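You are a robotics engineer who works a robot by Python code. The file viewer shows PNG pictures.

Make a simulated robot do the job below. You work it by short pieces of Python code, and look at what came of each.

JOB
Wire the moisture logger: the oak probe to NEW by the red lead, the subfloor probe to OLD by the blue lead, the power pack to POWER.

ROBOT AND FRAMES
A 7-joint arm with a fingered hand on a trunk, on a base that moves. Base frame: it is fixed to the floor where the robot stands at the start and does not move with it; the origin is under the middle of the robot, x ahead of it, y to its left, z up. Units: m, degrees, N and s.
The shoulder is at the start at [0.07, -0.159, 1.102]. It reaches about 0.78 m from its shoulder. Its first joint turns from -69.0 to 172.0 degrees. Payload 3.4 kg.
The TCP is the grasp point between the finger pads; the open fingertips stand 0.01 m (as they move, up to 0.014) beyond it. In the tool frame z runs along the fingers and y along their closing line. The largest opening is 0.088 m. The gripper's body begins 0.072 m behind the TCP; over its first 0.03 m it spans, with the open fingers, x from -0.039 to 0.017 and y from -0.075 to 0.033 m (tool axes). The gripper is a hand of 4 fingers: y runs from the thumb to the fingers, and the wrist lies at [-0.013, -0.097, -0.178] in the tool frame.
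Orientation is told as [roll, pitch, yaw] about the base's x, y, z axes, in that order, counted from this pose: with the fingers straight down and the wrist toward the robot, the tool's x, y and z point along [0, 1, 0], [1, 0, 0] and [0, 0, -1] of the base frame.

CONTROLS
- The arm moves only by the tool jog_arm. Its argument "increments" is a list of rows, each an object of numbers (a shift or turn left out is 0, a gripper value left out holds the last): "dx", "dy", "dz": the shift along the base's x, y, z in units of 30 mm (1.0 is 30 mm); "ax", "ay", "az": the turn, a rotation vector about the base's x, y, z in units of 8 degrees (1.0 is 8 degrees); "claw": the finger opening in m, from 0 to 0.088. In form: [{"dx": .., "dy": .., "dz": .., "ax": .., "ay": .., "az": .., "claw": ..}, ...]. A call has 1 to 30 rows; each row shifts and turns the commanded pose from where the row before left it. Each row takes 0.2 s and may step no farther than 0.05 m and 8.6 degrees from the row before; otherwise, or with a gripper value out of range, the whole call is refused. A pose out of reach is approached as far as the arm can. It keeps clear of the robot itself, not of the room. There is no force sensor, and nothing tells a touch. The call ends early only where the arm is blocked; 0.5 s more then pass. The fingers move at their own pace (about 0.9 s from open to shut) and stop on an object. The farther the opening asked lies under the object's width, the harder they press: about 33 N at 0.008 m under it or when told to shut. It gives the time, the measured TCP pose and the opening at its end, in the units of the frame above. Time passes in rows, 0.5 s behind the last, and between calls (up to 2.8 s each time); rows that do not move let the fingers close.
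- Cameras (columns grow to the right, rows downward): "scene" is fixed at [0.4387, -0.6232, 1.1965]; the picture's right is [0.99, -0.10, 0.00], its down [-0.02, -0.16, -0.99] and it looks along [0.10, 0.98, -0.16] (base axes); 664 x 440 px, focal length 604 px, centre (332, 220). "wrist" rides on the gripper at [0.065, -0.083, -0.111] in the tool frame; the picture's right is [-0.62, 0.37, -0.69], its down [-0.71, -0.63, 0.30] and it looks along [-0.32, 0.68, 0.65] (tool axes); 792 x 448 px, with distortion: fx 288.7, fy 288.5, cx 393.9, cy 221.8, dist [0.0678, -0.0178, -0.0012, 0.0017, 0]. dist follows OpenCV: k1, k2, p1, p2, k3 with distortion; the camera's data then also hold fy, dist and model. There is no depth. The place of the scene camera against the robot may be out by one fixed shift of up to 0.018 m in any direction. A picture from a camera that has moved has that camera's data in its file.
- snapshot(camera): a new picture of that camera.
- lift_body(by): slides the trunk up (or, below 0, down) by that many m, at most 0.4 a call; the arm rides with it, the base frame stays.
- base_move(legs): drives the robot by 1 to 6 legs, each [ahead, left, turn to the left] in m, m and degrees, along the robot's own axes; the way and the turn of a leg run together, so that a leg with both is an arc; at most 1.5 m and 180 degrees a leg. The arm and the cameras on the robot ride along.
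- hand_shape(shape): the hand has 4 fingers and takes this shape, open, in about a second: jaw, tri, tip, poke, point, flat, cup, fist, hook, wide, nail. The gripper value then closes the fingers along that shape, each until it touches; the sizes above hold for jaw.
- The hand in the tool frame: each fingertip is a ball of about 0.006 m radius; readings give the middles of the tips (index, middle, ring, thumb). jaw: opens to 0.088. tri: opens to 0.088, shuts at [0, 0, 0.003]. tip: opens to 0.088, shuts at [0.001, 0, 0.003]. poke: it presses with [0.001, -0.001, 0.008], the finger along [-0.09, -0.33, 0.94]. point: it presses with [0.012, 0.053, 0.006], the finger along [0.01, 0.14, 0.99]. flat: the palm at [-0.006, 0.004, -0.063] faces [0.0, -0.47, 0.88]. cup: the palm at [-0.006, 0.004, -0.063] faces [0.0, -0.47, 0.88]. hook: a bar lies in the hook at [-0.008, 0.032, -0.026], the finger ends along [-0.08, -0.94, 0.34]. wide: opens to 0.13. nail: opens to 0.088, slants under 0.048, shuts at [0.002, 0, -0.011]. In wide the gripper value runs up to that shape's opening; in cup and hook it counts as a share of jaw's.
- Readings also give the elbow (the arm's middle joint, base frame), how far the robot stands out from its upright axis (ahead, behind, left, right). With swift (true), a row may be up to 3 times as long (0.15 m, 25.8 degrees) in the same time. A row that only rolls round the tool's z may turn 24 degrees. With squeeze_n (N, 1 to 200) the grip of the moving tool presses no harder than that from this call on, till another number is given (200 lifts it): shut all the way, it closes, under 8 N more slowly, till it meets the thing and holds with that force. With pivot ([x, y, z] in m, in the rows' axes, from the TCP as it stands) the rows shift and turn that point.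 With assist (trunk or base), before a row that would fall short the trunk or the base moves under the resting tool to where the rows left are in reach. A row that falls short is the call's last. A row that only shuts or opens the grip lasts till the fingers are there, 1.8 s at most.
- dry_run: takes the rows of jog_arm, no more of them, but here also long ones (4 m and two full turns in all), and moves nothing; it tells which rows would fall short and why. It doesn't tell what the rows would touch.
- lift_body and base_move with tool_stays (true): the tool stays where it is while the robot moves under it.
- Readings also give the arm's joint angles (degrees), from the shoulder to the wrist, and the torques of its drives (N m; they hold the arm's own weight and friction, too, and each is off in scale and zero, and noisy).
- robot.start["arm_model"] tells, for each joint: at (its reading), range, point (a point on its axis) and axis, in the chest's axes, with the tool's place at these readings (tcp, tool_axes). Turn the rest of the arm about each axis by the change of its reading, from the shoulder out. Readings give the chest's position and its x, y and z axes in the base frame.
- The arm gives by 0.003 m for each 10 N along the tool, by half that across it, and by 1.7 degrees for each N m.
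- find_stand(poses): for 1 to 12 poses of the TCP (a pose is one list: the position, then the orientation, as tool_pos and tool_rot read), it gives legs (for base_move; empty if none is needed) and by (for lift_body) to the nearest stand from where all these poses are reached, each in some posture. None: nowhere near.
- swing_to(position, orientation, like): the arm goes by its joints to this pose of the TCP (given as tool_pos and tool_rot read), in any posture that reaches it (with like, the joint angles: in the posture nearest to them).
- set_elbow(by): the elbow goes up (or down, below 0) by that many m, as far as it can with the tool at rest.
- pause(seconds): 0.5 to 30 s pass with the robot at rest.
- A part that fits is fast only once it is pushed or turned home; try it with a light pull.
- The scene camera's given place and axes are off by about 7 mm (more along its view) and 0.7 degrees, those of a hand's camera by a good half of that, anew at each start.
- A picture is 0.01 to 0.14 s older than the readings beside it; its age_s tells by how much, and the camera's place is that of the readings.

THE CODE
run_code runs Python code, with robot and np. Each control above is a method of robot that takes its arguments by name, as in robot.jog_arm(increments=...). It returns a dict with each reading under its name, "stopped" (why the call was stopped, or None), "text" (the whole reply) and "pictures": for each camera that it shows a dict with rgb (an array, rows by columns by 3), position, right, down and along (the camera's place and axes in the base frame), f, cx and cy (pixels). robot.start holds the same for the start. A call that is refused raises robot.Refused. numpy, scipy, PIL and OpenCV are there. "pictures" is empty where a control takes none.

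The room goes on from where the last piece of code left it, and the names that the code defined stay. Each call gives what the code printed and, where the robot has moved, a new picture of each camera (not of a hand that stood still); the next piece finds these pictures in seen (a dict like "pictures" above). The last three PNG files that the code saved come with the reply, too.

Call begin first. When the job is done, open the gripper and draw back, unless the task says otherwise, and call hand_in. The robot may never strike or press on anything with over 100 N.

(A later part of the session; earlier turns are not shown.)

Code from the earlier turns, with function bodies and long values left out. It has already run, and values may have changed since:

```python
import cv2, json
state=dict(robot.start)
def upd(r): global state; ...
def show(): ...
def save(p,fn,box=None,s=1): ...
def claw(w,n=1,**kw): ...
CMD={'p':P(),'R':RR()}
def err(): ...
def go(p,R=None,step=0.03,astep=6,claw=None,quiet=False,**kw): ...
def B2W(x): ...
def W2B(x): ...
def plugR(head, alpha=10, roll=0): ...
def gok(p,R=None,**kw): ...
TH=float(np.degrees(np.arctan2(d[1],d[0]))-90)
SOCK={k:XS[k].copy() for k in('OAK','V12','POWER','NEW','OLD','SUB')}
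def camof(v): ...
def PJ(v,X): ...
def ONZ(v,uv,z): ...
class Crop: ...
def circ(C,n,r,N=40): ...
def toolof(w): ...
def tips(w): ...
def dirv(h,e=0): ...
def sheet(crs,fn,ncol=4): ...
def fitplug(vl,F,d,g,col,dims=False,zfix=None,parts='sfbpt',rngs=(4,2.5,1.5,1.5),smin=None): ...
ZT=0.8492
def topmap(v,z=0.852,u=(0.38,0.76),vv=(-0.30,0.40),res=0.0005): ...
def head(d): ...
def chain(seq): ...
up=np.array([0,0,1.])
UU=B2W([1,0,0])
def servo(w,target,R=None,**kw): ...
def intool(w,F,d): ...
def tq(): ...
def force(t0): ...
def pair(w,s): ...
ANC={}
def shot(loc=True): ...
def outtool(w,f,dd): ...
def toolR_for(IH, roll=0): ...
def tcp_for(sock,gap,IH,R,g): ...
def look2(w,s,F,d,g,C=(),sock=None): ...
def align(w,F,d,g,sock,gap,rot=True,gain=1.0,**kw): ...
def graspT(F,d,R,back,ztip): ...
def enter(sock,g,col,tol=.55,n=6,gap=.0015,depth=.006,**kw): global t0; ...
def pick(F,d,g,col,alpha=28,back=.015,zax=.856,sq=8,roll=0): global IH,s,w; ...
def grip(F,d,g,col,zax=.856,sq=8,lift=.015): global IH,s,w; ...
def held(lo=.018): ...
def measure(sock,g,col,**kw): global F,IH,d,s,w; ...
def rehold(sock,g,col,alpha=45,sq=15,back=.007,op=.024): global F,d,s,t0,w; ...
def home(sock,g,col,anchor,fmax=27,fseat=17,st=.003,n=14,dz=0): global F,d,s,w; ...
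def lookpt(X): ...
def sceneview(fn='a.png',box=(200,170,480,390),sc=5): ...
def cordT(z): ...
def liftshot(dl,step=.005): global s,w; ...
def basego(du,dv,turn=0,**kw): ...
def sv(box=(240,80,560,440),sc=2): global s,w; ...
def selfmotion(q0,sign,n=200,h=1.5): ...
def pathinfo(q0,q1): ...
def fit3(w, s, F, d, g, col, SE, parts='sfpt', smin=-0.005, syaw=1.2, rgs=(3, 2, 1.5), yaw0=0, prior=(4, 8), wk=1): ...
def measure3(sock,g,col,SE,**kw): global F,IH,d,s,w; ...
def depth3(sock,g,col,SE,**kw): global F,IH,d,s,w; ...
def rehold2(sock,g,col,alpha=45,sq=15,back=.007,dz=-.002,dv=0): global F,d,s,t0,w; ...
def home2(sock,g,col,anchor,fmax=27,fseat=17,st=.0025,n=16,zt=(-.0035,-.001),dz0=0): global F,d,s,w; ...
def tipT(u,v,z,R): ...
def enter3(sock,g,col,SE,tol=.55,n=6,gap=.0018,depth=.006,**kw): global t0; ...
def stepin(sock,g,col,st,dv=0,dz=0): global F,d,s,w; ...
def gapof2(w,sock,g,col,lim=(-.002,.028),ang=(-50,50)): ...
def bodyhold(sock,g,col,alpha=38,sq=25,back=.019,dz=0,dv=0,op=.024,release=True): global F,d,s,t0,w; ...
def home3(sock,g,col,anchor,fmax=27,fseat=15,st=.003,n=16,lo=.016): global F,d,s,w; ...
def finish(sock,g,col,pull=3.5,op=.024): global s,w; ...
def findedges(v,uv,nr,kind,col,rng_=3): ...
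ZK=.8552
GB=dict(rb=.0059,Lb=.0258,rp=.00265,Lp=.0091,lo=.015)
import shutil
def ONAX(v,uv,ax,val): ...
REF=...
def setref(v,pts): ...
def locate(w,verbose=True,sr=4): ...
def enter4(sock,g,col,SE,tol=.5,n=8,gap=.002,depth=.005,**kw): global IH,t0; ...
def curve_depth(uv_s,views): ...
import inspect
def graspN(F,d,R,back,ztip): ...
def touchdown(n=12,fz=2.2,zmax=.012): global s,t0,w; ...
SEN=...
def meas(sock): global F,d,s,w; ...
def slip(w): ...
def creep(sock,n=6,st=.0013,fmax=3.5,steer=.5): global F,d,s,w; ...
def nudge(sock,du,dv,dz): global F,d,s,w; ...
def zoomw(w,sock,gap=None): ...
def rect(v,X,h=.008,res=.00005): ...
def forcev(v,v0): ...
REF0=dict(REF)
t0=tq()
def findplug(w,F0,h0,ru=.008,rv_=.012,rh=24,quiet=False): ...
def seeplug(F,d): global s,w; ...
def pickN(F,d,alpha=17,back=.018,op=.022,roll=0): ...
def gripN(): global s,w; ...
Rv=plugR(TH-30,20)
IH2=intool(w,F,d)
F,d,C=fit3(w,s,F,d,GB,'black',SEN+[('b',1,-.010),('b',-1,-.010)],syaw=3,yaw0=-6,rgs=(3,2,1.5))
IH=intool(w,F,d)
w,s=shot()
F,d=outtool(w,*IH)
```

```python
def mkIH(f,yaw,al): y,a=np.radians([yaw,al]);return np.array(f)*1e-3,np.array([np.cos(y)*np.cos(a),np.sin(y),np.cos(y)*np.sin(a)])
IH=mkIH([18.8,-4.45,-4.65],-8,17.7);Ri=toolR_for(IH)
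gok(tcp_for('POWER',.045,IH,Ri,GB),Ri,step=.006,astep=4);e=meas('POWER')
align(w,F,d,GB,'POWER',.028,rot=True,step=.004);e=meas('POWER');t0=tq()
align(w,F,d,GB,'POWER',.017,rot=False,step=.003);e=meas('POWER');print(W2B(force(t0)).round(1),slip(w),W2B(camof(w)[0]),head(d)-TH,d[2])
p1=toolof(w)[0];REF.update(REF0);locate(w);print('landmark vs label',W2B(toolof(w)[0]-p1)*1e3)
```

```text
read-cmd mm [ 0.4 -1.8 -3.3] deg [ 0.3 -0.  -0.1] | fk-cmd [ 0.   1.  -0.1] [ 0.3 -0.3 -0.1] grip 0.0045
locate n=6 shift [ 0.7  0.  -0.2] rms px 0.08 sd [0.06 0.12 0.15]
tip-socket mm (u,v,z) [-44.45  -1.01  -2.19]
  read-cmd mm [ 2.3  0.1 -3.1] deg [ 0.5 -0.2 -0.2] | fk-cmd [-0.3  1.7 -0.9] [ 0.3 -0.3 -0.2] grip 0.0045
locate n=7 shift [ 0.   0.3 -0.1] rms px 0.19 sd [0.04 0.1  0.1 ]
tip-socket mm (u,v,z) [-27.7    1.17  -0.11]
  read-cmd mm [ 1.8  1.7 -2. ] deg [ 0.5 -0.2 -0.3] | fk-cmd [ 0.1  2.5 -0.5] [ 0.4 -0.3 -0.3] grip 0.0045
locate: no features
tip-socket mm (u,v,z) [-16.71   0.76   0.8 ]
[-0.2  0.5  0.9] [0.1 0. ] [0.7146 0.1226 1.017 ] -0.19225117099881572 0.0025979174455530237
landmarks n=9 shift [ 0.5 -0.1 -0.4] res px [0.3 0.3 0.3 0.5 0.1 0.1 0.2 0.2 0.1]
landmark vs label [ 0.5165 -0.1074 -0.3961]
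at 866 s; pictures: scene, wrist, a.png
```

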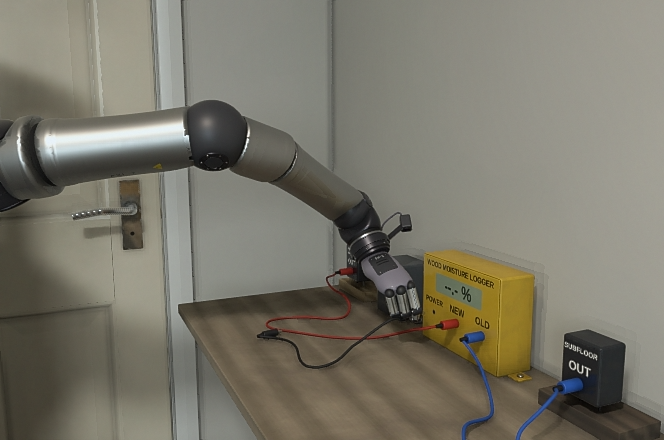

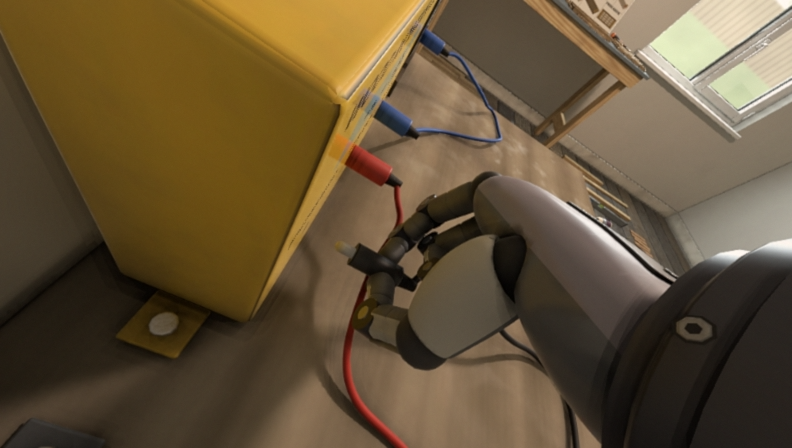

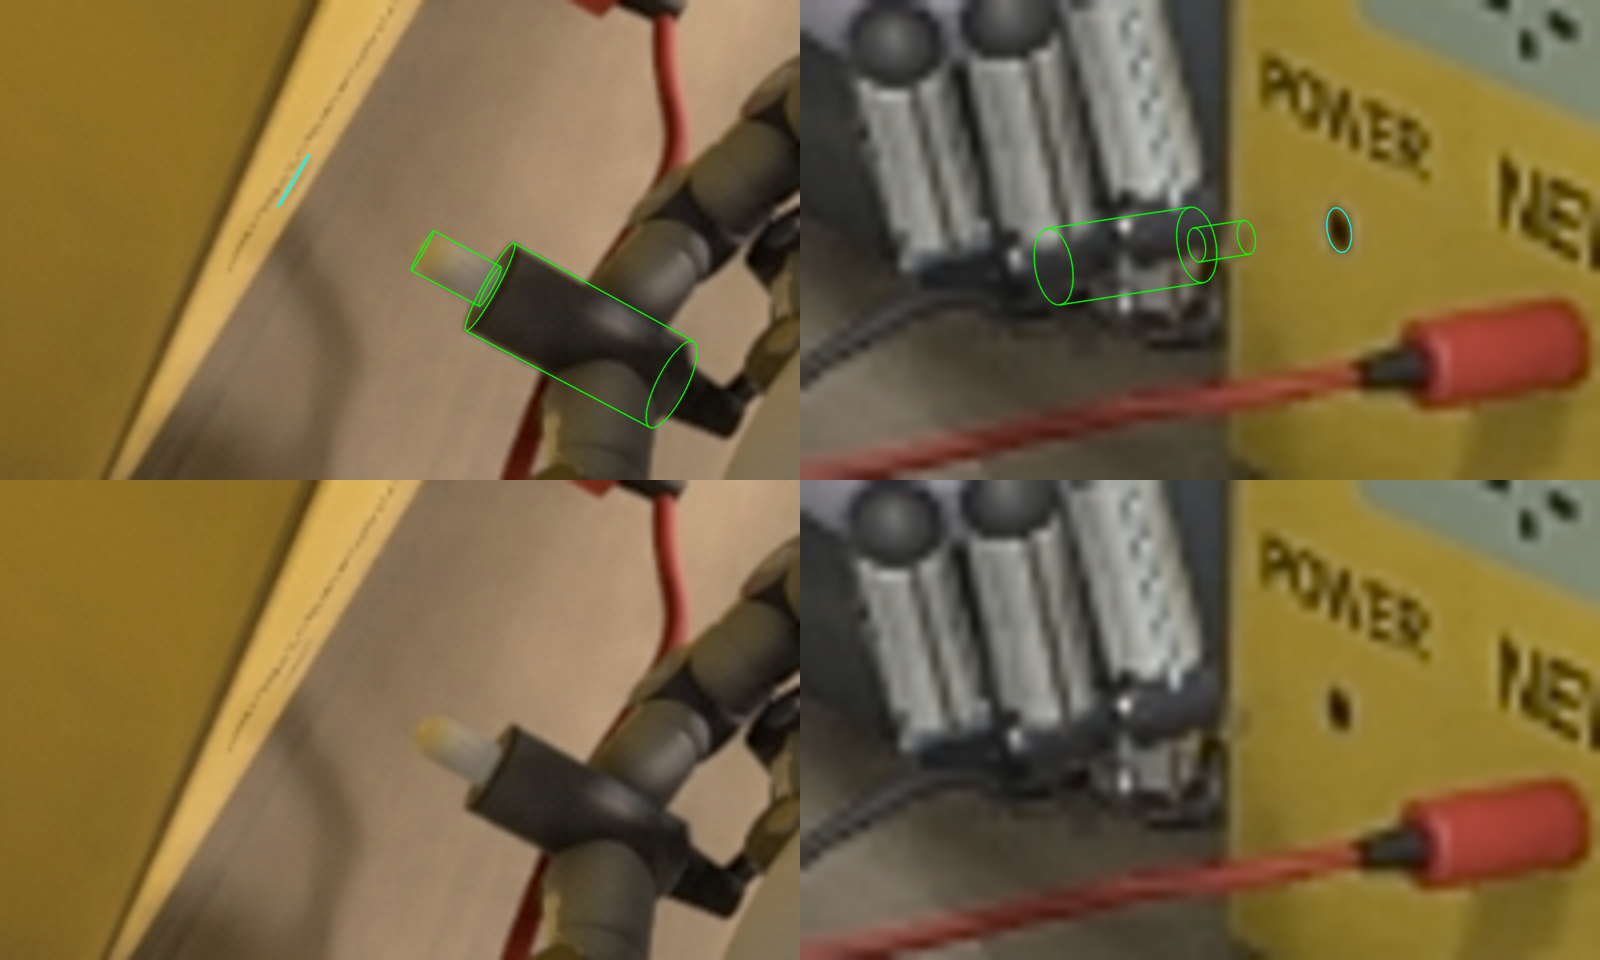

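```python
F,d=outtool(w,*IH)
for gp in(.009,.005,.002):
    align(w,F,d,GB,'POWER',gp,rot=False,gain=.7,step=.002);e=meas('POWER')
t0=tq();wR=w
def bootslip(w,wR):
    X=outtool(wR,*IH);q=PJ(wR,X[0]-.031*X[1])[0];g0=cv2.cvtColor(wR['rgb'],cv2.COLOR_RGB2GRAY).astype(np.float32);g1=cv2.cvtColor(w['rgb'],cv2.COLOR_RGB2GRAY).astype(np.float32)
    T=cv2.getRectSubPix(g0,(19,19),(float(q[0]-.5),float(q[1]-.5)));I=cv2.getRectSubPix(g1,(35,35),(float(q[0]-.5),float(q[1]-.5)))
    M=cv2.matchTemplate(cv2.resize(np.minimum(I,60),None,fx=4,fy=4,interpolation=cv2.INTER_CUBIC),cv2.resize(np.minimum(T,60),None,fx=4,fy=4,interpolation=cv2.INTER_CUBIC),cv2.TM_CCOEFF_NORMED);_,mx,_,lc=cv2.minMaxLoc(M);sl=np.array(lc)/4-8
    return np.round([sl@[.88,.47]*.5,sl@[-.47,.88]*.5,mx],2)
def nudge(sock,du,dv,dz):
    global w,s,F,d
    go(CMD['p']+B2W(np.array([du,dv,dz])*1e-3),step=.002,quiet=True);w,s=shot(False);locate(w,False);F,d=outtool(w,*IH);e=W2B(F+GB['Lp']*d-SOCK[sock])*1e3;f=W2B(force(t0));sl=bootslip(w,wR)
    print('tip',e.round(1),'F',f.round(1),'boot back/side',sl,state['grip_width'],state['fingertips'][0],state['fingertips'][3]);return e,f,sl
def zoom2(sock):
    a=Crop(w,PJ(w,SOCK[sock]-.022*UU)[0],(56,40),7,1.7);a.line(np.array([SOCK[sock]+.004*UU,SOCK[sock]-.055*UU]),(0,255,255),False);a.line(circ(SOCK[sock],UU,.003),(0,255,255),True)
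    for k in (0,5,25.8,30.8): a.line(circ(SOCK[sock]-k*1e-3*UU,UU,.0059),(255,0,255),True)
    b=Crop(s,PJ(s,SOCK[sock]-.025*UU)[0],(40,28),10,1.5);save(np.hstack([a.im,b.im]),'a.png')
for i in range(7):
    k=.6 if e[0]<1.5 else .4
    e,f,sl=nudge('POWER',1.1,-k*(e[1]-.2),-k*e[2])
    if np.linalg.norm(f)>5: break
zoom2('POWER')
```

```text
read-cmd mm [ 1.7  2.2 -2.1] deg [ 0.4 -0.2 -0.3] | fk-cmd [-0.2  2.1 -0.8] [ 0.2 -0.3 -0.3] grip 0.0045
landmarks n=9 shift [ 0.7 -0.  -0.3] res px [0.6 0.1 0.4 0.8 0.1 0.1 0.4 0.1 0.2]
tip-socket mm (u,v,z) [-9.14  0.08 -0.15]
  read-cmd mm [ 0.5  0.5 -3.7] deg [ 0.4 -0.2 -0.3] | fk-cmd [-1.8  1.4 -1.7] [ 0.3 -0.3 -0.4] grip 0.0045
landmarks n=8 shift [ 0.4  0.1 -0.3] res px [0.4 0.1 0.1 0.1 0.3 0.4 0.2 0.4]
tip-socket mm (u,v,z) [-6.78  0.13 -0.66]
  read-cmd mm [-0.2  0.5 -2.6] deg [ 0.4 -0.2 -0.2] | fk-cmd [-1.4  1.6 -0.9] [ 0.3 -0.3 -0.3] grip 0.0045
landmarks n=6 shift [ 0.7  0.4 -0.5] res px [0.3 0.1 0.1 0.1 0.3 0.3]
tip-socket mm (u,v,z) [-1.88 -0.04  0.23]
tip [-0.7 -0.5  1.1] F [ 0.5 -0.1 -0.6] boot back/side [0. 0. 1.] 0.0045 [0.0037, 0.0067, -0.0106] [0.0012, -0.011, -0.0118]
tip [ 0.4 -0.1  0.7] F [-0.9 -0.1 -0.3] boot back/side [ 0.33 -0.18  0.99] 0.0045 [0.0037, 0.0067, -0.0106] [0.0012, -0.011, -0.0118]
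tip [1.7 0.5 0.8] F [-1.3  0.5 -0.7] boot back/side [0.78 0.15 0.98] 0.0048 [0.0027, 0.0072, -0.0101] [0.0012, -0.011, -0.0118]
tip [ 2.5  0.8 -0.3] F [-2.5  0.  -0.5] boot back/side [0.91 0.64 0.97] 0.0042 [0.0027, 0.0072, -0.0101] [0.0012, -0.011, -0.0118]
tip [ 2.9  0.6 -0.4] F [-3.4 -0.9 -0.2] boot back/side [1.29 0.3  0.95] 0.004 [0.0027, 0.0072, -0.0101] [0.0012, -0.011, -0.0118]
tip [ 3.6  0.2 -0.3] F [-5.  -0.7 -0.3] boot back/side [ 1.23 -0.09  0.92] 0.0037 [0.0027, 0.0072, -0.0101] [0.0004, -0.0112, -0.0122]
at 873 s; pictures: scene, wrist, a.png
```

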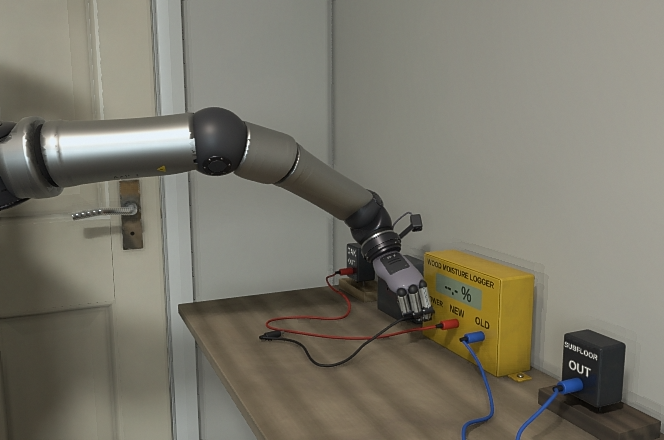

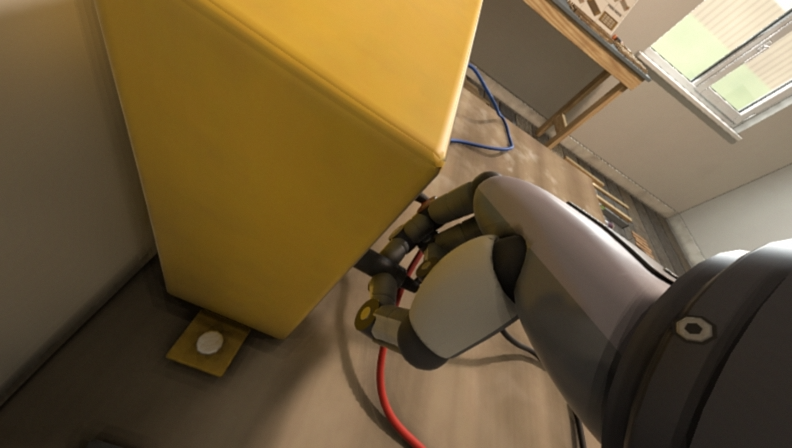

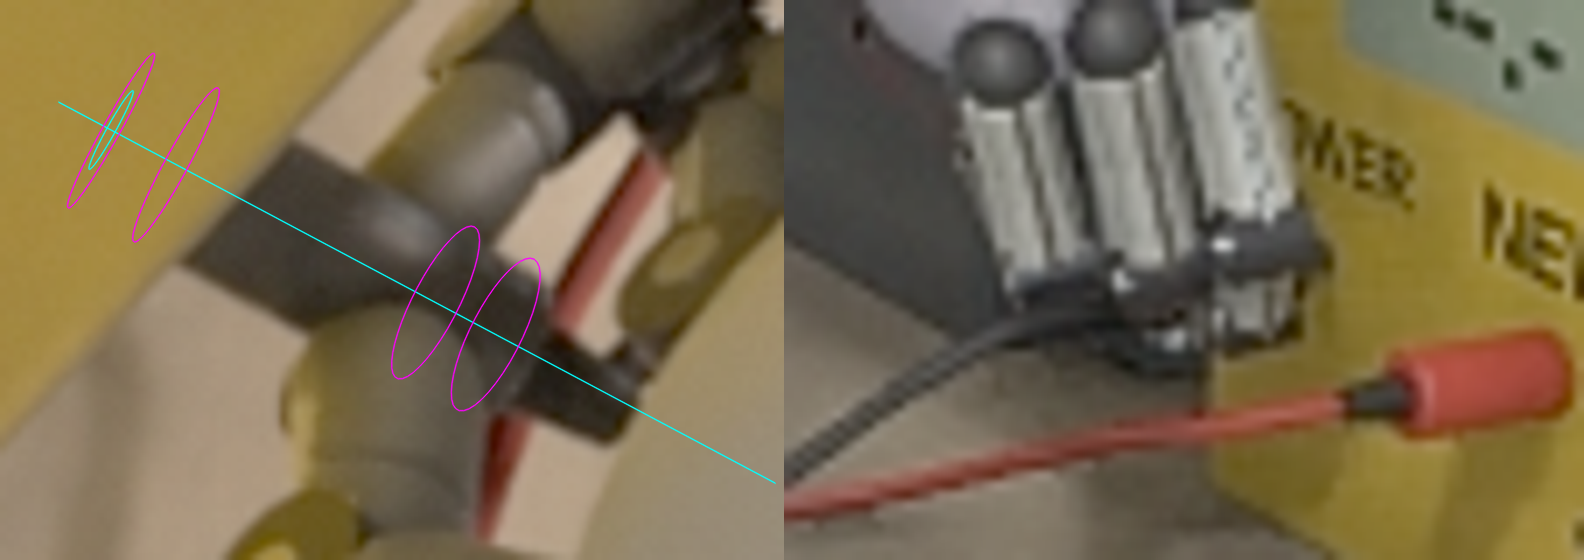

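```python
for i in range(6):
    e,f,sl=nudge('POWER',1.1,-.4*(e[1]-.4),-.4*e[2]);print('   depth',round(e[0]-sl[0],1))
    if np.linalg.norm(f)>11 or sl[0]>2.6 or abs(sl[1])>1.2 or state['grip_width']<.0026: break
zoom2('POWER')
```

```text
tip [ 4.5 -0.1  0.1] F [-5.1 -0.7 -0.8] boot back/side [ 1.5  -0.37  0.89] 0.0037 [0.0027, 0.0072, -0.0101] [0.0003, -0.0095, -0.0122]
   depth 3.0
tip [ 5.5 -0.1 -0.2] F [-6.5 -0.8 -0.7] boot back/side [ 1.56 -0.26  0.82] 0.0036 [0.0027, 0.0072, -0.0101] [0.0003, -0.0095, -0.0122]
   depth 3.9
tip [ 6.2 -0.5  0.1] F [-8.3 -1.1 -0.5] boot back/side [ 1.72 -0.49  0.79] 0.0036 [0.0027, 0.0072, -0.0101] [0.0003, -0.0095, -0.0122]
   depth 4.5
tip [ 6.9 -0.6  0.4] F [-9.7 -1.4 -0.8] boot back/side [ 1.71 -0.77  0.78] 0.0036 [0.0027, 0.0072, -0.0101] [-0.0013, -0.01, -0.0122]
   depth 5.2
tip [ 7.  -0.6  0.4] F [-9.7 -0.9 -0.9] boot back/side [ 1.88 -0.72  0.78] 0.0036 [0.0027, 0.0072, -0.0101] [-0.0013, -0.01, -0.0122]
   depth 5.1
tip [ 7.8 -0.9 -0.2] F [-11.2  -1.4  -0.3] boot back/side [ 1.99 -0.78  0.75] 0.0036 [0.0027, 0.0072, -0.0101] [-0.0013, -0.01, -0.0122]
   depth 5.9
at 876 s; pictures: scene, wrist, a.png
```

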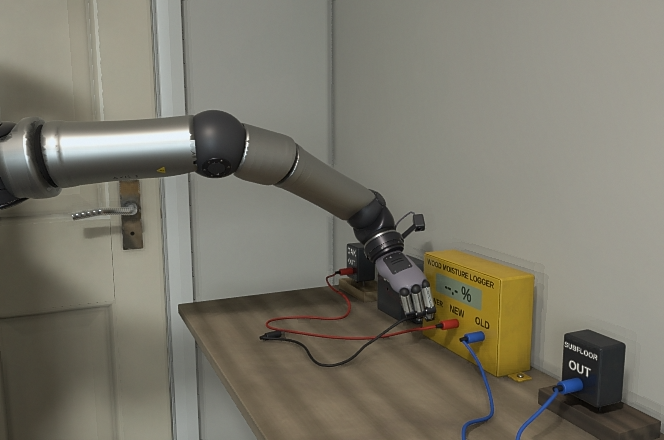

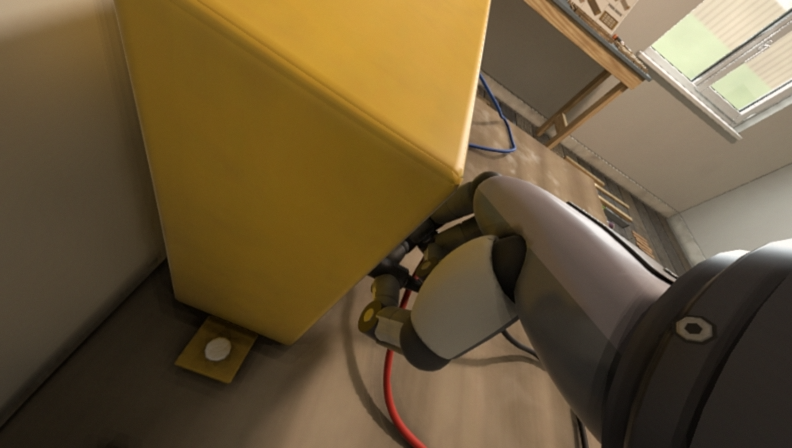

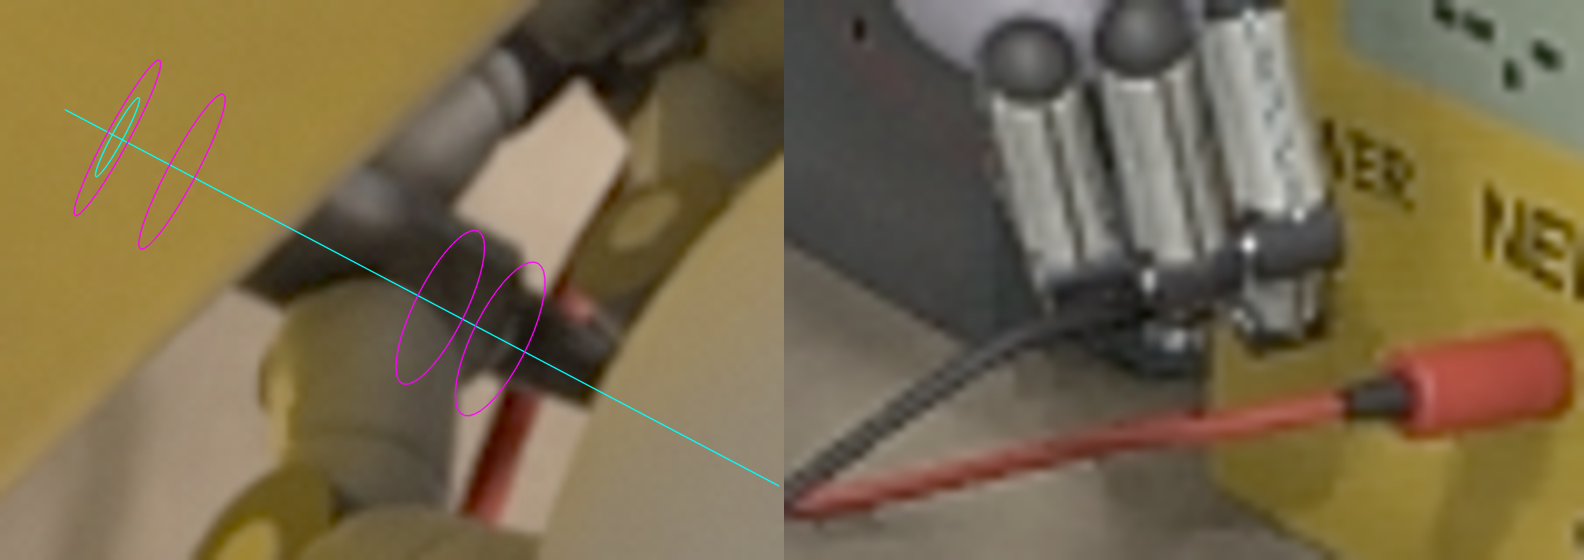

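```python
e,f,sl=nudge('POWER',0.2,1.0,0)
for i in range(7):
    e,f,sl=nudge('POWER',1.1,-.5*(e[1]-.5),-.4*e[2]);print('   depth',round(e[0]-sl[0],1))
    if np.linalg.norm(f)>16 or sl[0]>3.2 or abs(sl[1])>1.5 or state['grip_width']<.0024: break
zoom2('POWER')
```

```text
tip [ 8.8 -0.8 -0.6] F [-11.9  -1.7   0.1] boot back/side [ 2.16 -0.73  0.76] 0.0036 [0.0027, 0.0072, -0.0101] [-0.0017, -0.0107, -0.0133]
tip [ 8.9 -0.7 -0.5] F [-11.6  -1.6  -0.4] boot back/side [ 2.16 -0.73  0.75] 0.0036 [0.0027, 0.0072, -0.0101] [-0.0017, -0.0107, -0.0133]
   depth 6.7
tip [11.5  0.1 -0.7] F [-9.  -2.8  0.1] boot back/side [ 1.78 -0.38  0.89] 0.0036 [0.0027, 0.0072, -0.0101] [-0.0017, -0.0107, -0.0133]
   depth 9.7
tip [12.3  0.6  0.7] F [-8.  -3.6 -2. ] boot back/side [ 1.83 -0.55  0.9 ] 0.0036 [0.0027, 0.0072, -0.0101] [-0.0017, -0.0107, -0.0133]
   depth 10.4
tip [12.5  0.6  0.5] F [-9.4 -3.8 -1.3] boot back/side [ 1.83 -0.55  0.9 ] 0.0036 [0.0027, 0.0072, -0.0101] [-0.0017, -0.0107, -0.0133]
   depth 10.7
tip [12.9  0.5  0.9] F [-12.3  -3.9  -1.2] boot back/side [ 2.05 -0.67  0.88] 0.0036 [0.0027, 0.0072, -0.0101] [-0.0017, -0.0107, -0.0133]
   depth 10.8
tip [13.7  0.4  1. ] F [-14.2  -2.9  -0.6] boot back/side [ 2.49 -0.62  0.84] 0.0037 [0.0027, 0.0072, -0.0101] [-0.0021, -0.0102, -0.0118]
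   depth 11.2
tip [14.4  0.4  1. ] F [-15.2  -2.   -0. ] boot back/side [ 2.77 -0.63  0.81] 0.0036 [0.0027, 0.0072, -0.0101] [-0.0021, -0.0102, -0.0118]
   depth 11.6
at 881 s; pictures: scene, wrist, a.png
```

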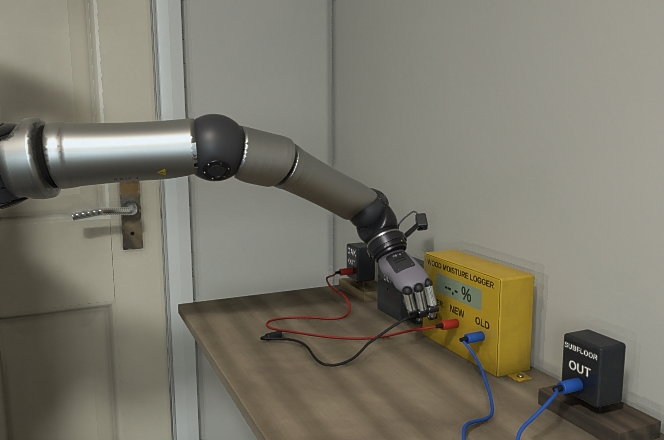

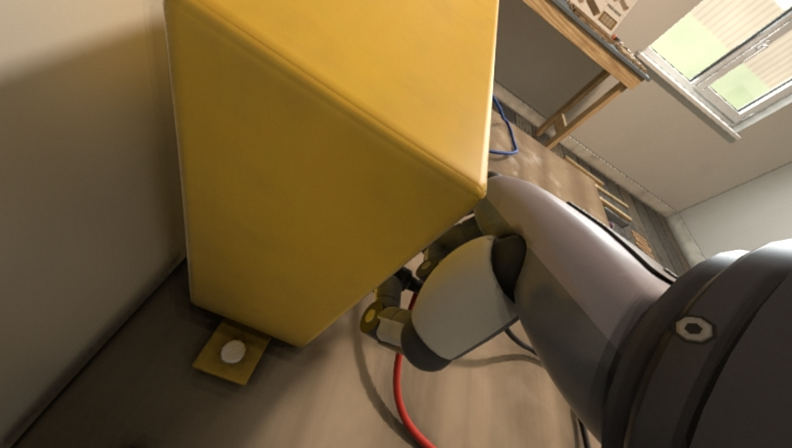

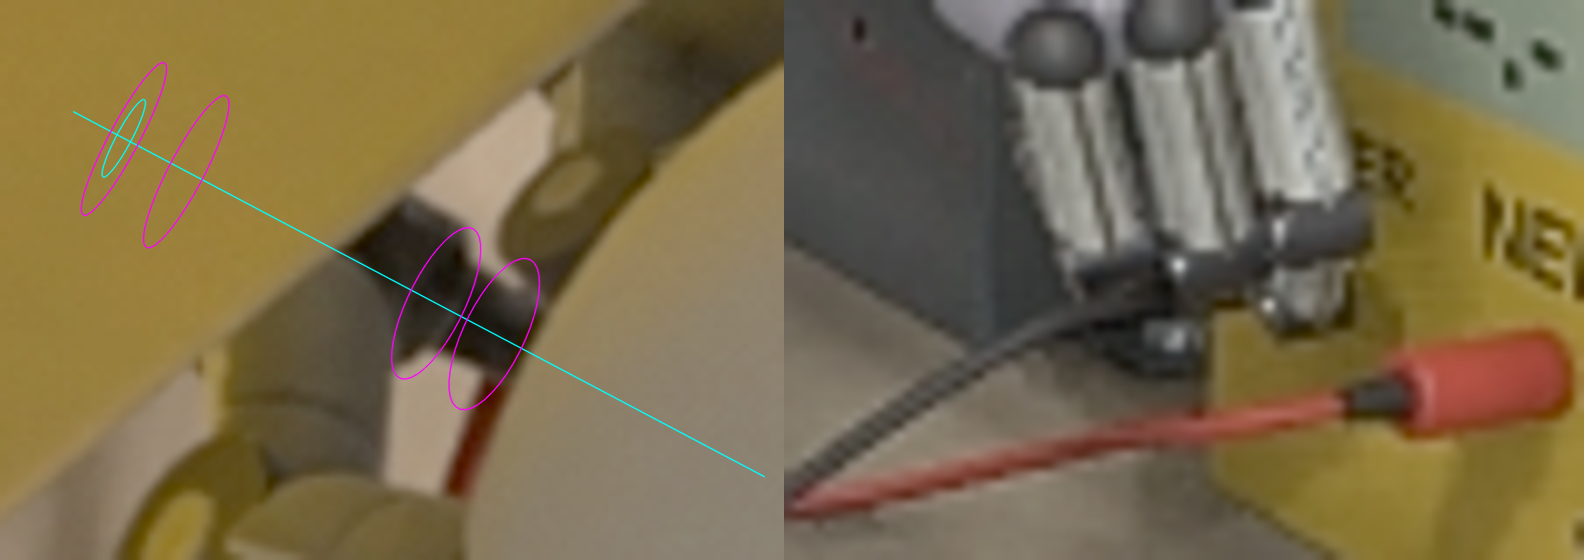

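```python
e,f,sl=nudge('POWER',-5,-.8,0)
for i in range(7):
    e,f,sl=nudge('POWER',-1.3,.1*f[1],.1*f[2]);print('   depth',round(e[0]-sl[0],1))
    if f[0]>3: break
e,f,sl=nudge('POWER',2.2,0,0)
claw(.022,squeeze_n=8);go(CMD['p']+B2W([-.005,0,.002]),step=.003,quiet=True);go(CMD['p']+B2W([-.012,0,.02]),step=.005,quiet=True);go(CMD['p']+B2W([-.03,0,.01]),step=.008,quiet=True)
REF['w']=None;ANC_P=ANC.pop('POWER');w,s=shot();print('gap',gapof2(w,'POWER',GB,'black'));look2(w,s,SOCK['POWER'],UU,GB,(),'POWER')
```

```text
tip [13.4  0.5 -0.1] F [-6.2 -2.3  2.9] boot back/side [ 2.21 -0.9   0.84] 0.0038 [0.0027, 0.0072, -0.0101] [-0.0012, -0.0097, -0.0132]
tip [12.9  0.6 -0.1] F [-4.  -2.7  1.5] boot back/side [ 2.1  -0.84  0.86] 0.0041 [0.0027, 0.0072, -0.0101] [-0.0012, -0.0097, -0.0132]
   depth 10.8
tip [12.6  0.7  0.4] F [-1.5 -2.2  1.7] boot back/side [ 1.88 -0.72  0.89] 0.004 [0.0027, 0.0072, -0.0101] [0.0008, -0.0102, -0.0128]
   depth 10.7
tip [12.   0.8  0.1] F [ 1.7 -1.9  0.6] boot back/side [ 1.55 -0.54  0.92] 0.004 [0.0027, 0.0072, -0.0101] [0.0008, -0.0102, -0.0128]
   depth 10.4
tip [11.7  0.9 -0. ] F [ 3.1 -1.6  0.1] boot back/side [ 1.33 -0.43  0.92] 0.004 [0.0027, 0.0072, -0.0101] [0.0002, -0.0104, -0.0117]
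   depth 10.4
tip [12.   0.8 -0.2] F [-0.7 -2.   0.4] boot back/side [ 1.66 -0.32  0.91] 0.0038 [0.0027, 0.0072, -0.0101] [-0.0004, -0.0101, -0.0127]
locate n=6 shift [ 0.8 -0.   0.1] rms px 0.16 sd [0.07 0.19 0.2 ]
gap -0.00025
at 889 s; pictures: scene, wrist, a.png
```

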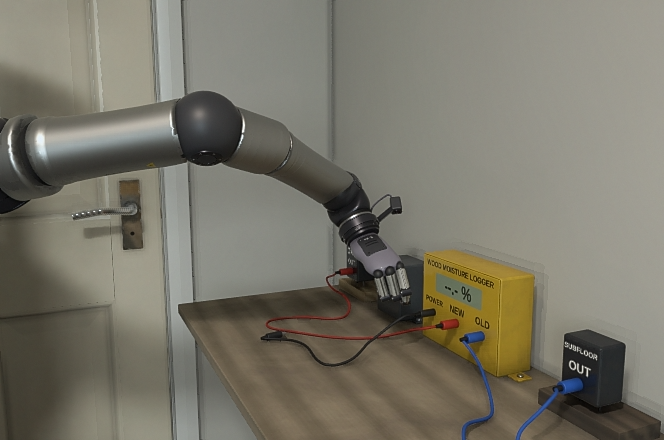

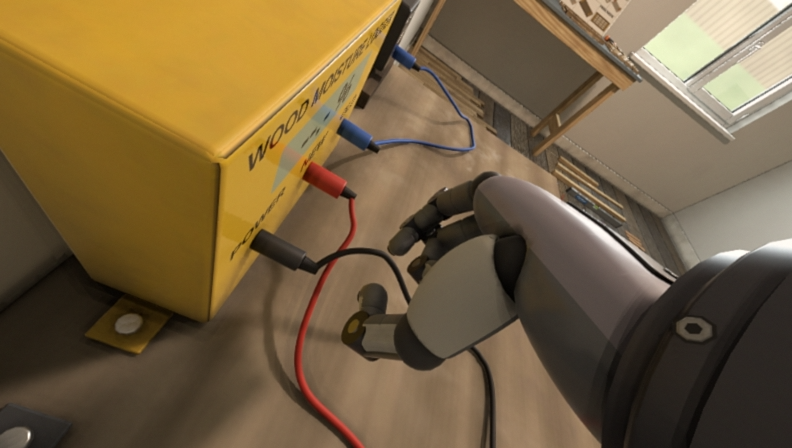

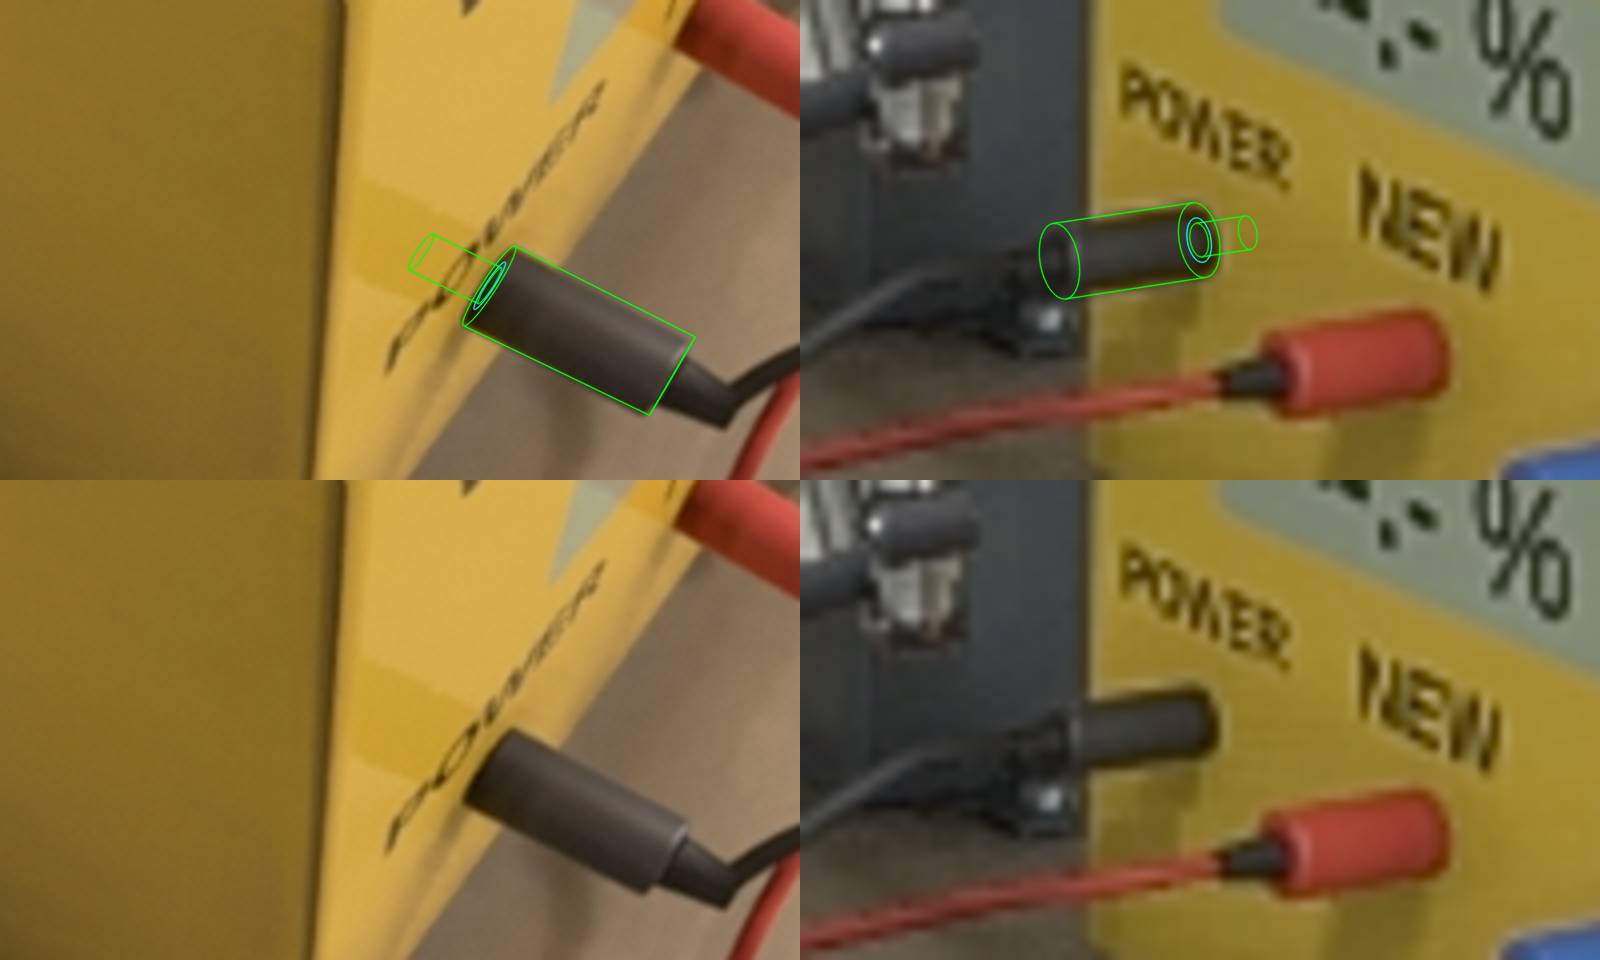

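```python
X=ONZ(s,(272,337),ZK);print(W2B(X))
Rg=plugR(TH+5,17)
gok(B2W([.62,.07,.96]),Rg,step=.02,quiet=True);gok(B2W([.47,.17,.93]),Rg,step=.025);w,s=shot();save(topmap(w,z=.855,u=(.38,.74),vv=(-.02,.34),res=.0004),'a.png');save(s,'b.png',(230,290,480,390),5)
```

```text
[0.4891 0.1603 0.8552]
  read-cmd mm [0.5 4.5 0.4] deg [ 0.4 -0.  -0.3] | fk-cmd [0.3 3.  2.2] [ 0.3 -0.2 -0.2] grip 0.0231
locate: no features
at 894 s; pictures: scene, wrist, a.png, b.png
```

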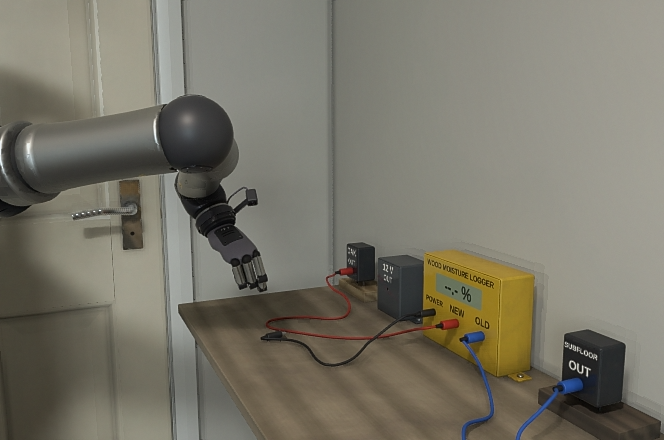

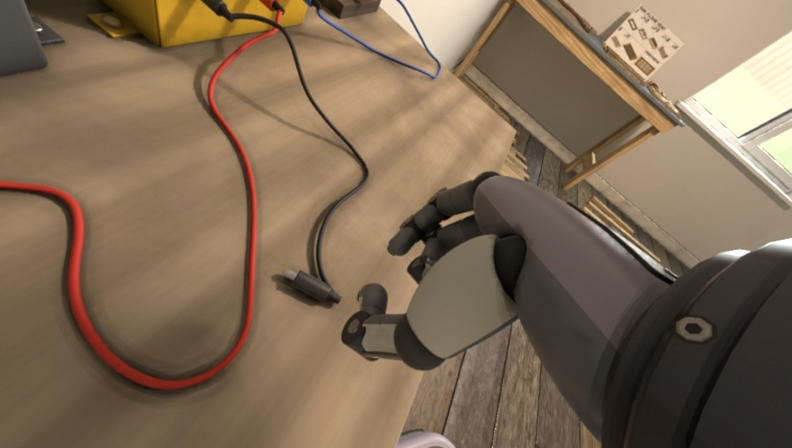

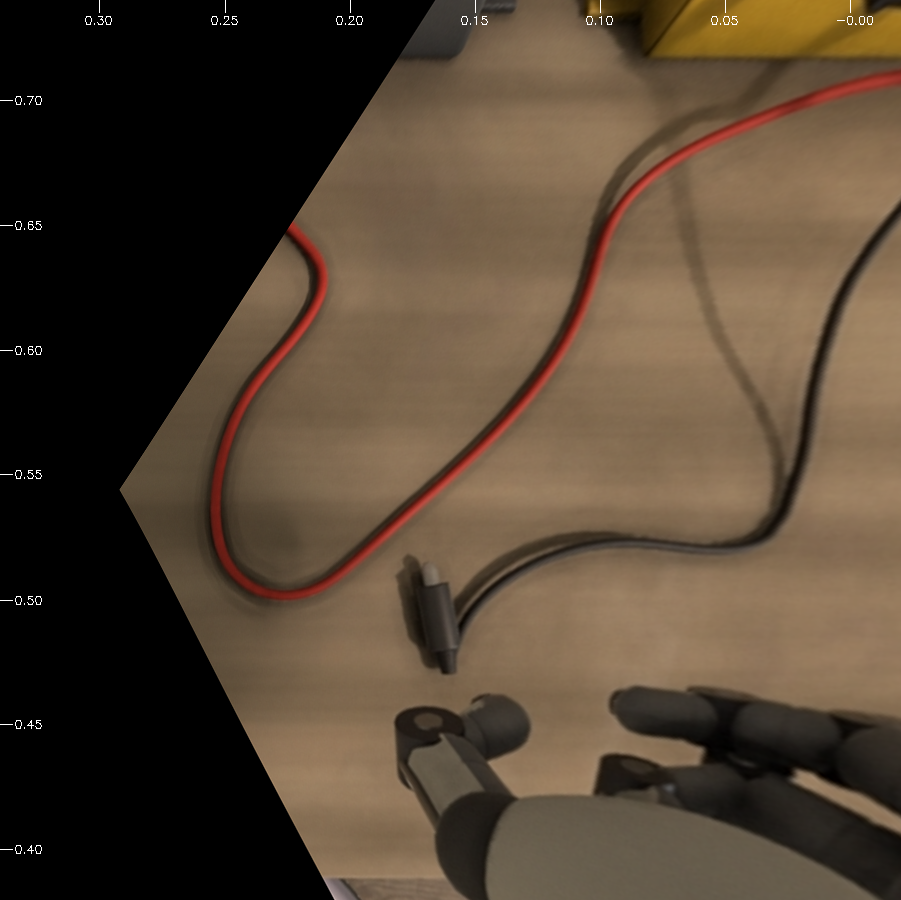

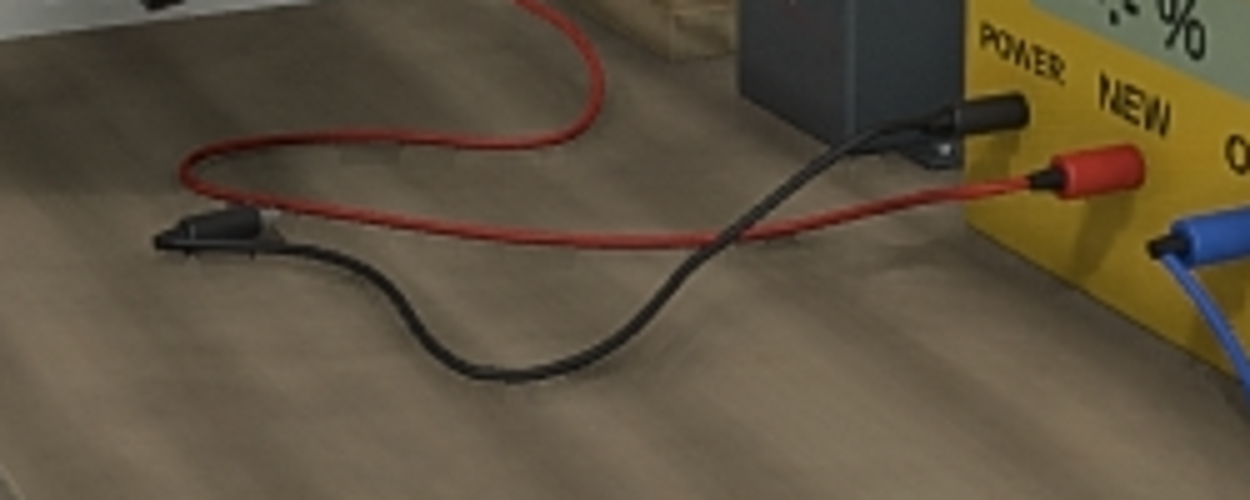

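```python
F,d=findplug(w,B2W([.506,.166,ZK]),TH+10);F,d,_=fitplug([w],F,d,GB,'black',zfix=ZK,parts='sfpt',smin=-.012,rngs=(2,1.5));BT=F-.035*d;print(W2B(BT));show()
h0=head(d);R0=plugR(h0+10,20);p0=graspT(F,d,R0,.006,ZT+.01)
d1=dirv(TH+75,0);F1=BT+.035*d1;R1=plugR(TH+75,20);p1=graspT(F1,d1,R1,.006,ZT+.01);R2=plugR(TH+75,17);p2=graspN(F1,d1,R2,.018,ZT+.007)
Ri=toolR_for(IH)
r=chain([(p0,R0),(p1,R1),(p2,R2),(p2+.04*up,R2),(B2W([.60,.16,.895]),plugR(TH-30,20)),(tcp_for('V12',.04,IH,Ri,GB),Ri),(tcp_for('V12',-.015,IH,Ri,GB),Ri)])
```

```text
found 0.19 [0.506  0.1668 0.8552] 10.0
plug F [0.5063 0.1673 0.8552] head(bench) 11.4 elev -0.0 dims  med res 0.19
[0.472  0.1604 0.8552]
t 893.6 pos [0.3917, 0.3155, 0.9304] rot [17.2, 0.4, -66.7] grip 0.0231 q [148.4, 77.6, 18.7, 127.8, 69.4, 107.4, -4.4] base [-0.1069, 0.1983, 59.8] chest [-0.1062, 0.2, 1.1395] elbow [0.3308, 0.0984, 1.1823]
[2, 6, 7, 8, 16, 18, 19] every row is in reach
at 894 s; pictures: scene, wrist
```

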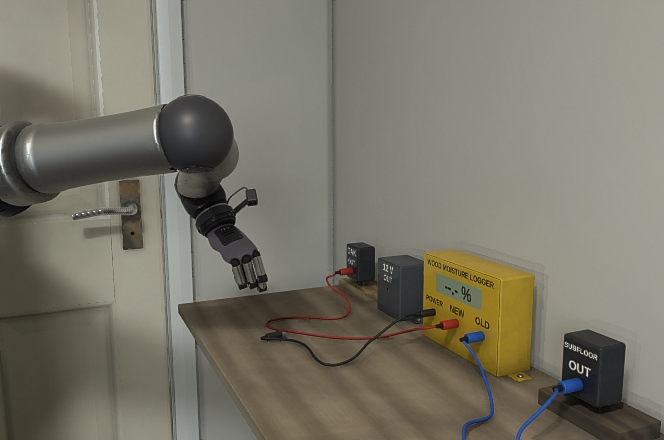

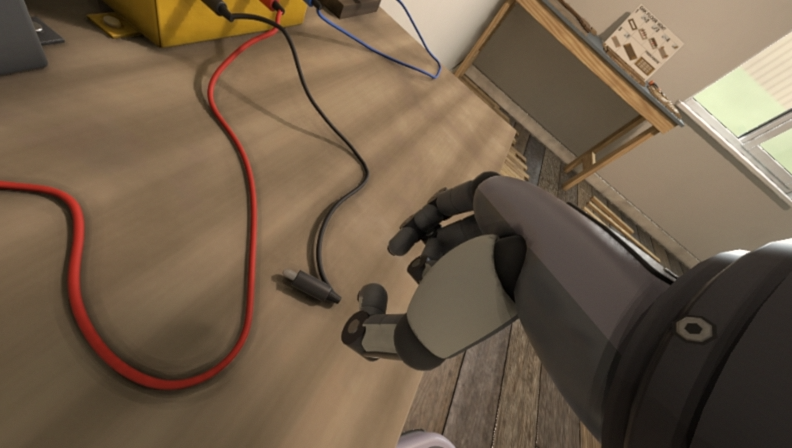

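```python
upd(robot.hand_shape(shape='tip'));claw(.017);w,s=shot(False)
R0=plugR(head(d)+10,20);servo(w,graspT(F,d,R0,.006,ZT+.03),R0,step=.012);F,d=seeplug(F,d)
servo(w,graspT(F,d,R0,.006,ZT+.019),R0,step=.004);F,d=seeplug(F,d);lookpt(F-.006*d)
```

```text
read-cmd mm [2.  0.9 0.7] deg [ 18.8  -9.1 -49.4] | fk-cmd [-2.   0.7  2. ] [-0.1 -0.3 -0. ] grip 0.0159
locate: no features
plug F [0.5097 0.1653 0.8552] head(bench) -9.7 elev 0.0 dims  med res 0.21
in tool: F [ 1.9  1.  28.9] yaw 31.3 alpha 20.2
  read-cmd mm [ 0.1  2.5 -0.5] deg [ 18.6  -8.8 -49.8] | fk-cmd [-3.1  1.2  1.9] [-0.1  0.  -0.4] grip 0.0159
locate: no features
plug F [0.5097 0.1662 0.8552] head(bench) -9.6 elev 0.0 dims  med res 0.2
in tool: F [ 1.3  2.6 17.6] yaw 30.6 alpha 19.9
at 899 s; pictures: scene, wrist, a.png
```

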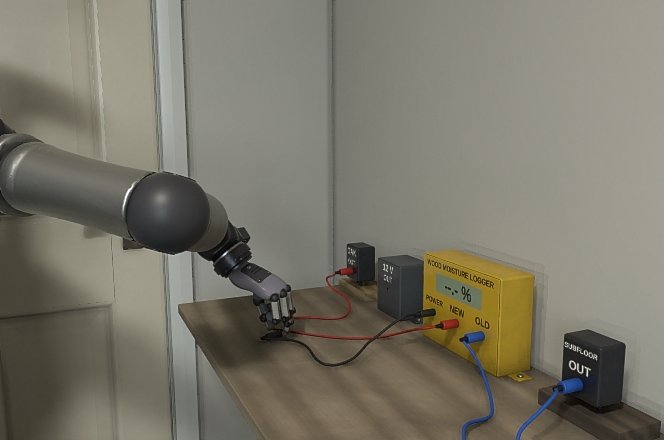

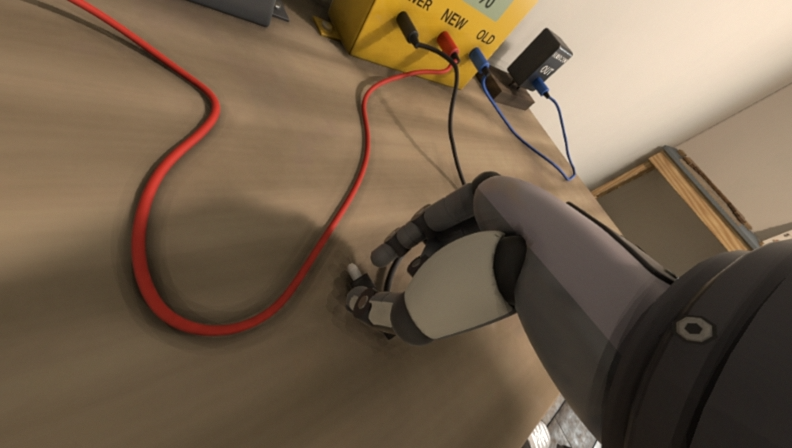

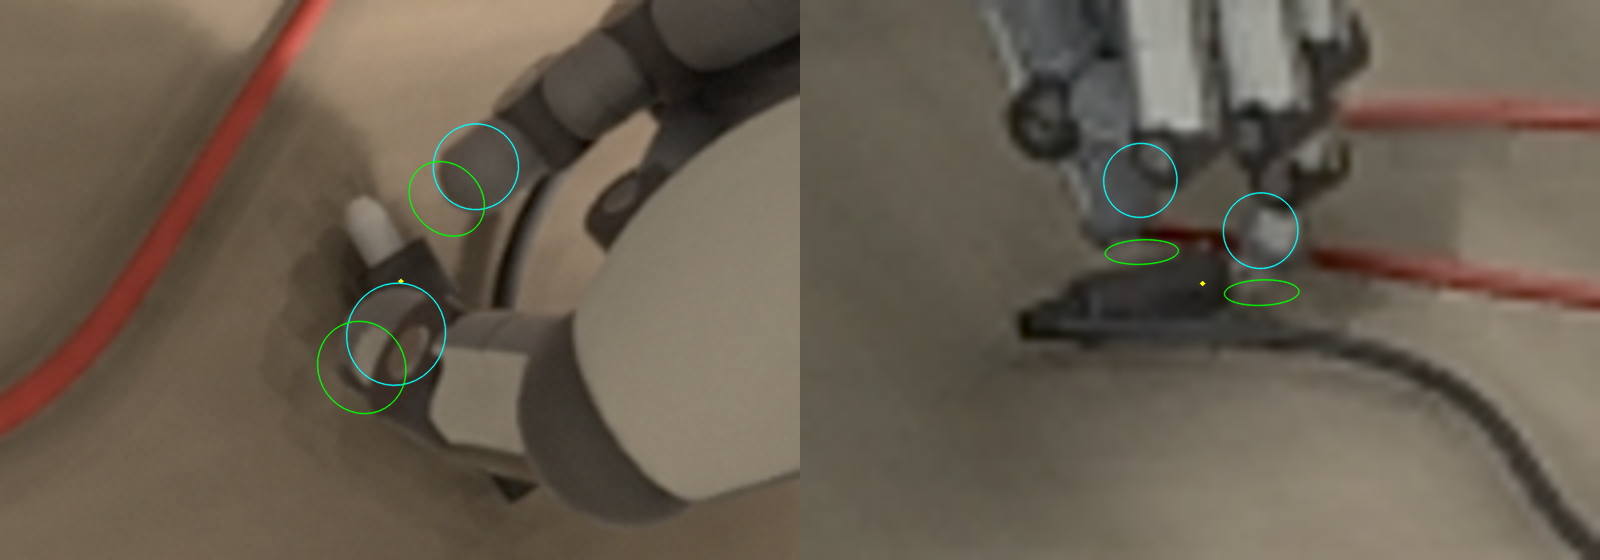

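```python
import dis
fns={k:v for k,v in globals().items() if inspect.isfunction(v) and v.__globals__ is globals()}
def gl(co):
    o={i.argval for i in dis.get_instructions(co) if i.opname=='LOAD_GLOBAL'}
    for c in co.co_consts:
        if hasattr(c,'co_code'): o|=gl(c)
    return o
for nm in['R0','R1','R2','p0','p1','p2','h0','d1','F1','BT','X','r','n','c','t','out','k','e','f','sl','Rc_','XA','TN','Ri','Rg','Rv','u','v','z','p','S','i','sk','g','col','prev','dd','f_','wA','pA','ims','o','sq','gp']:
    u_=[k for k,f_n in fns.items() if nm in gl(f_n.__code__)]
    if u_: print(nm,u_)
R0=np.array([[0,1,0],[1,0,0],[0,0,-1.]]).T;err()
```

```text
R0 ['Rof', 'rpyof']
Rc_ ['cordT']
TN ['touchdown', 'graspN']
  read-cmd mm [ 0.1  2.5 -0.5] deg [-0.1 -0.1 -0.3] | fk-cmd [-3.1  1.2  1.9] [-0.1  0.  -0.4] grip 0.0159
at 899 s; pictures: none, as the robot has not moved
```

```python
F,d=seeplug(B2W([.507,.167,ZK]),dirv(TH+10,0))
Rt_=plugR(head(d)+10,20);servo(w,graspT(F,d,Rt_,.006,ZT+.020),Rt_,step=.004,astep=4);F,d=seeplug(F,d);lookpt(F-.006*d)
```

```text
locate n=3 shift [ 0.7  0.5 -0.4] rms px 0.12 sd [0.42 0.45 0.27]
plug F [0.509  0.168  0.8552] head(bench) 10.0 elev 0.0 dims  med res 0.16
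in tool: F [ 2.   2.1 16.8] yaw 27.2 alpha 14.6
  read-cmd mm [ 0.9 -0.4  0. ] deg [ 0.2 -0.1 -0.1] | fk-cmd [-2.2  0.1  2. ] [ 0.2 -0.2 -0.1] grip 0.0159
locate: no features
plug F [0.5062 0.1667 0.8552] head(bench) 10.5 elev 0.0 dims  med res 0.14
in tool: F [-0.8 -2.  17.5] yaw 9.6 alpha 20.2
at 901 s; pictures: scene, wrist, a.png
```

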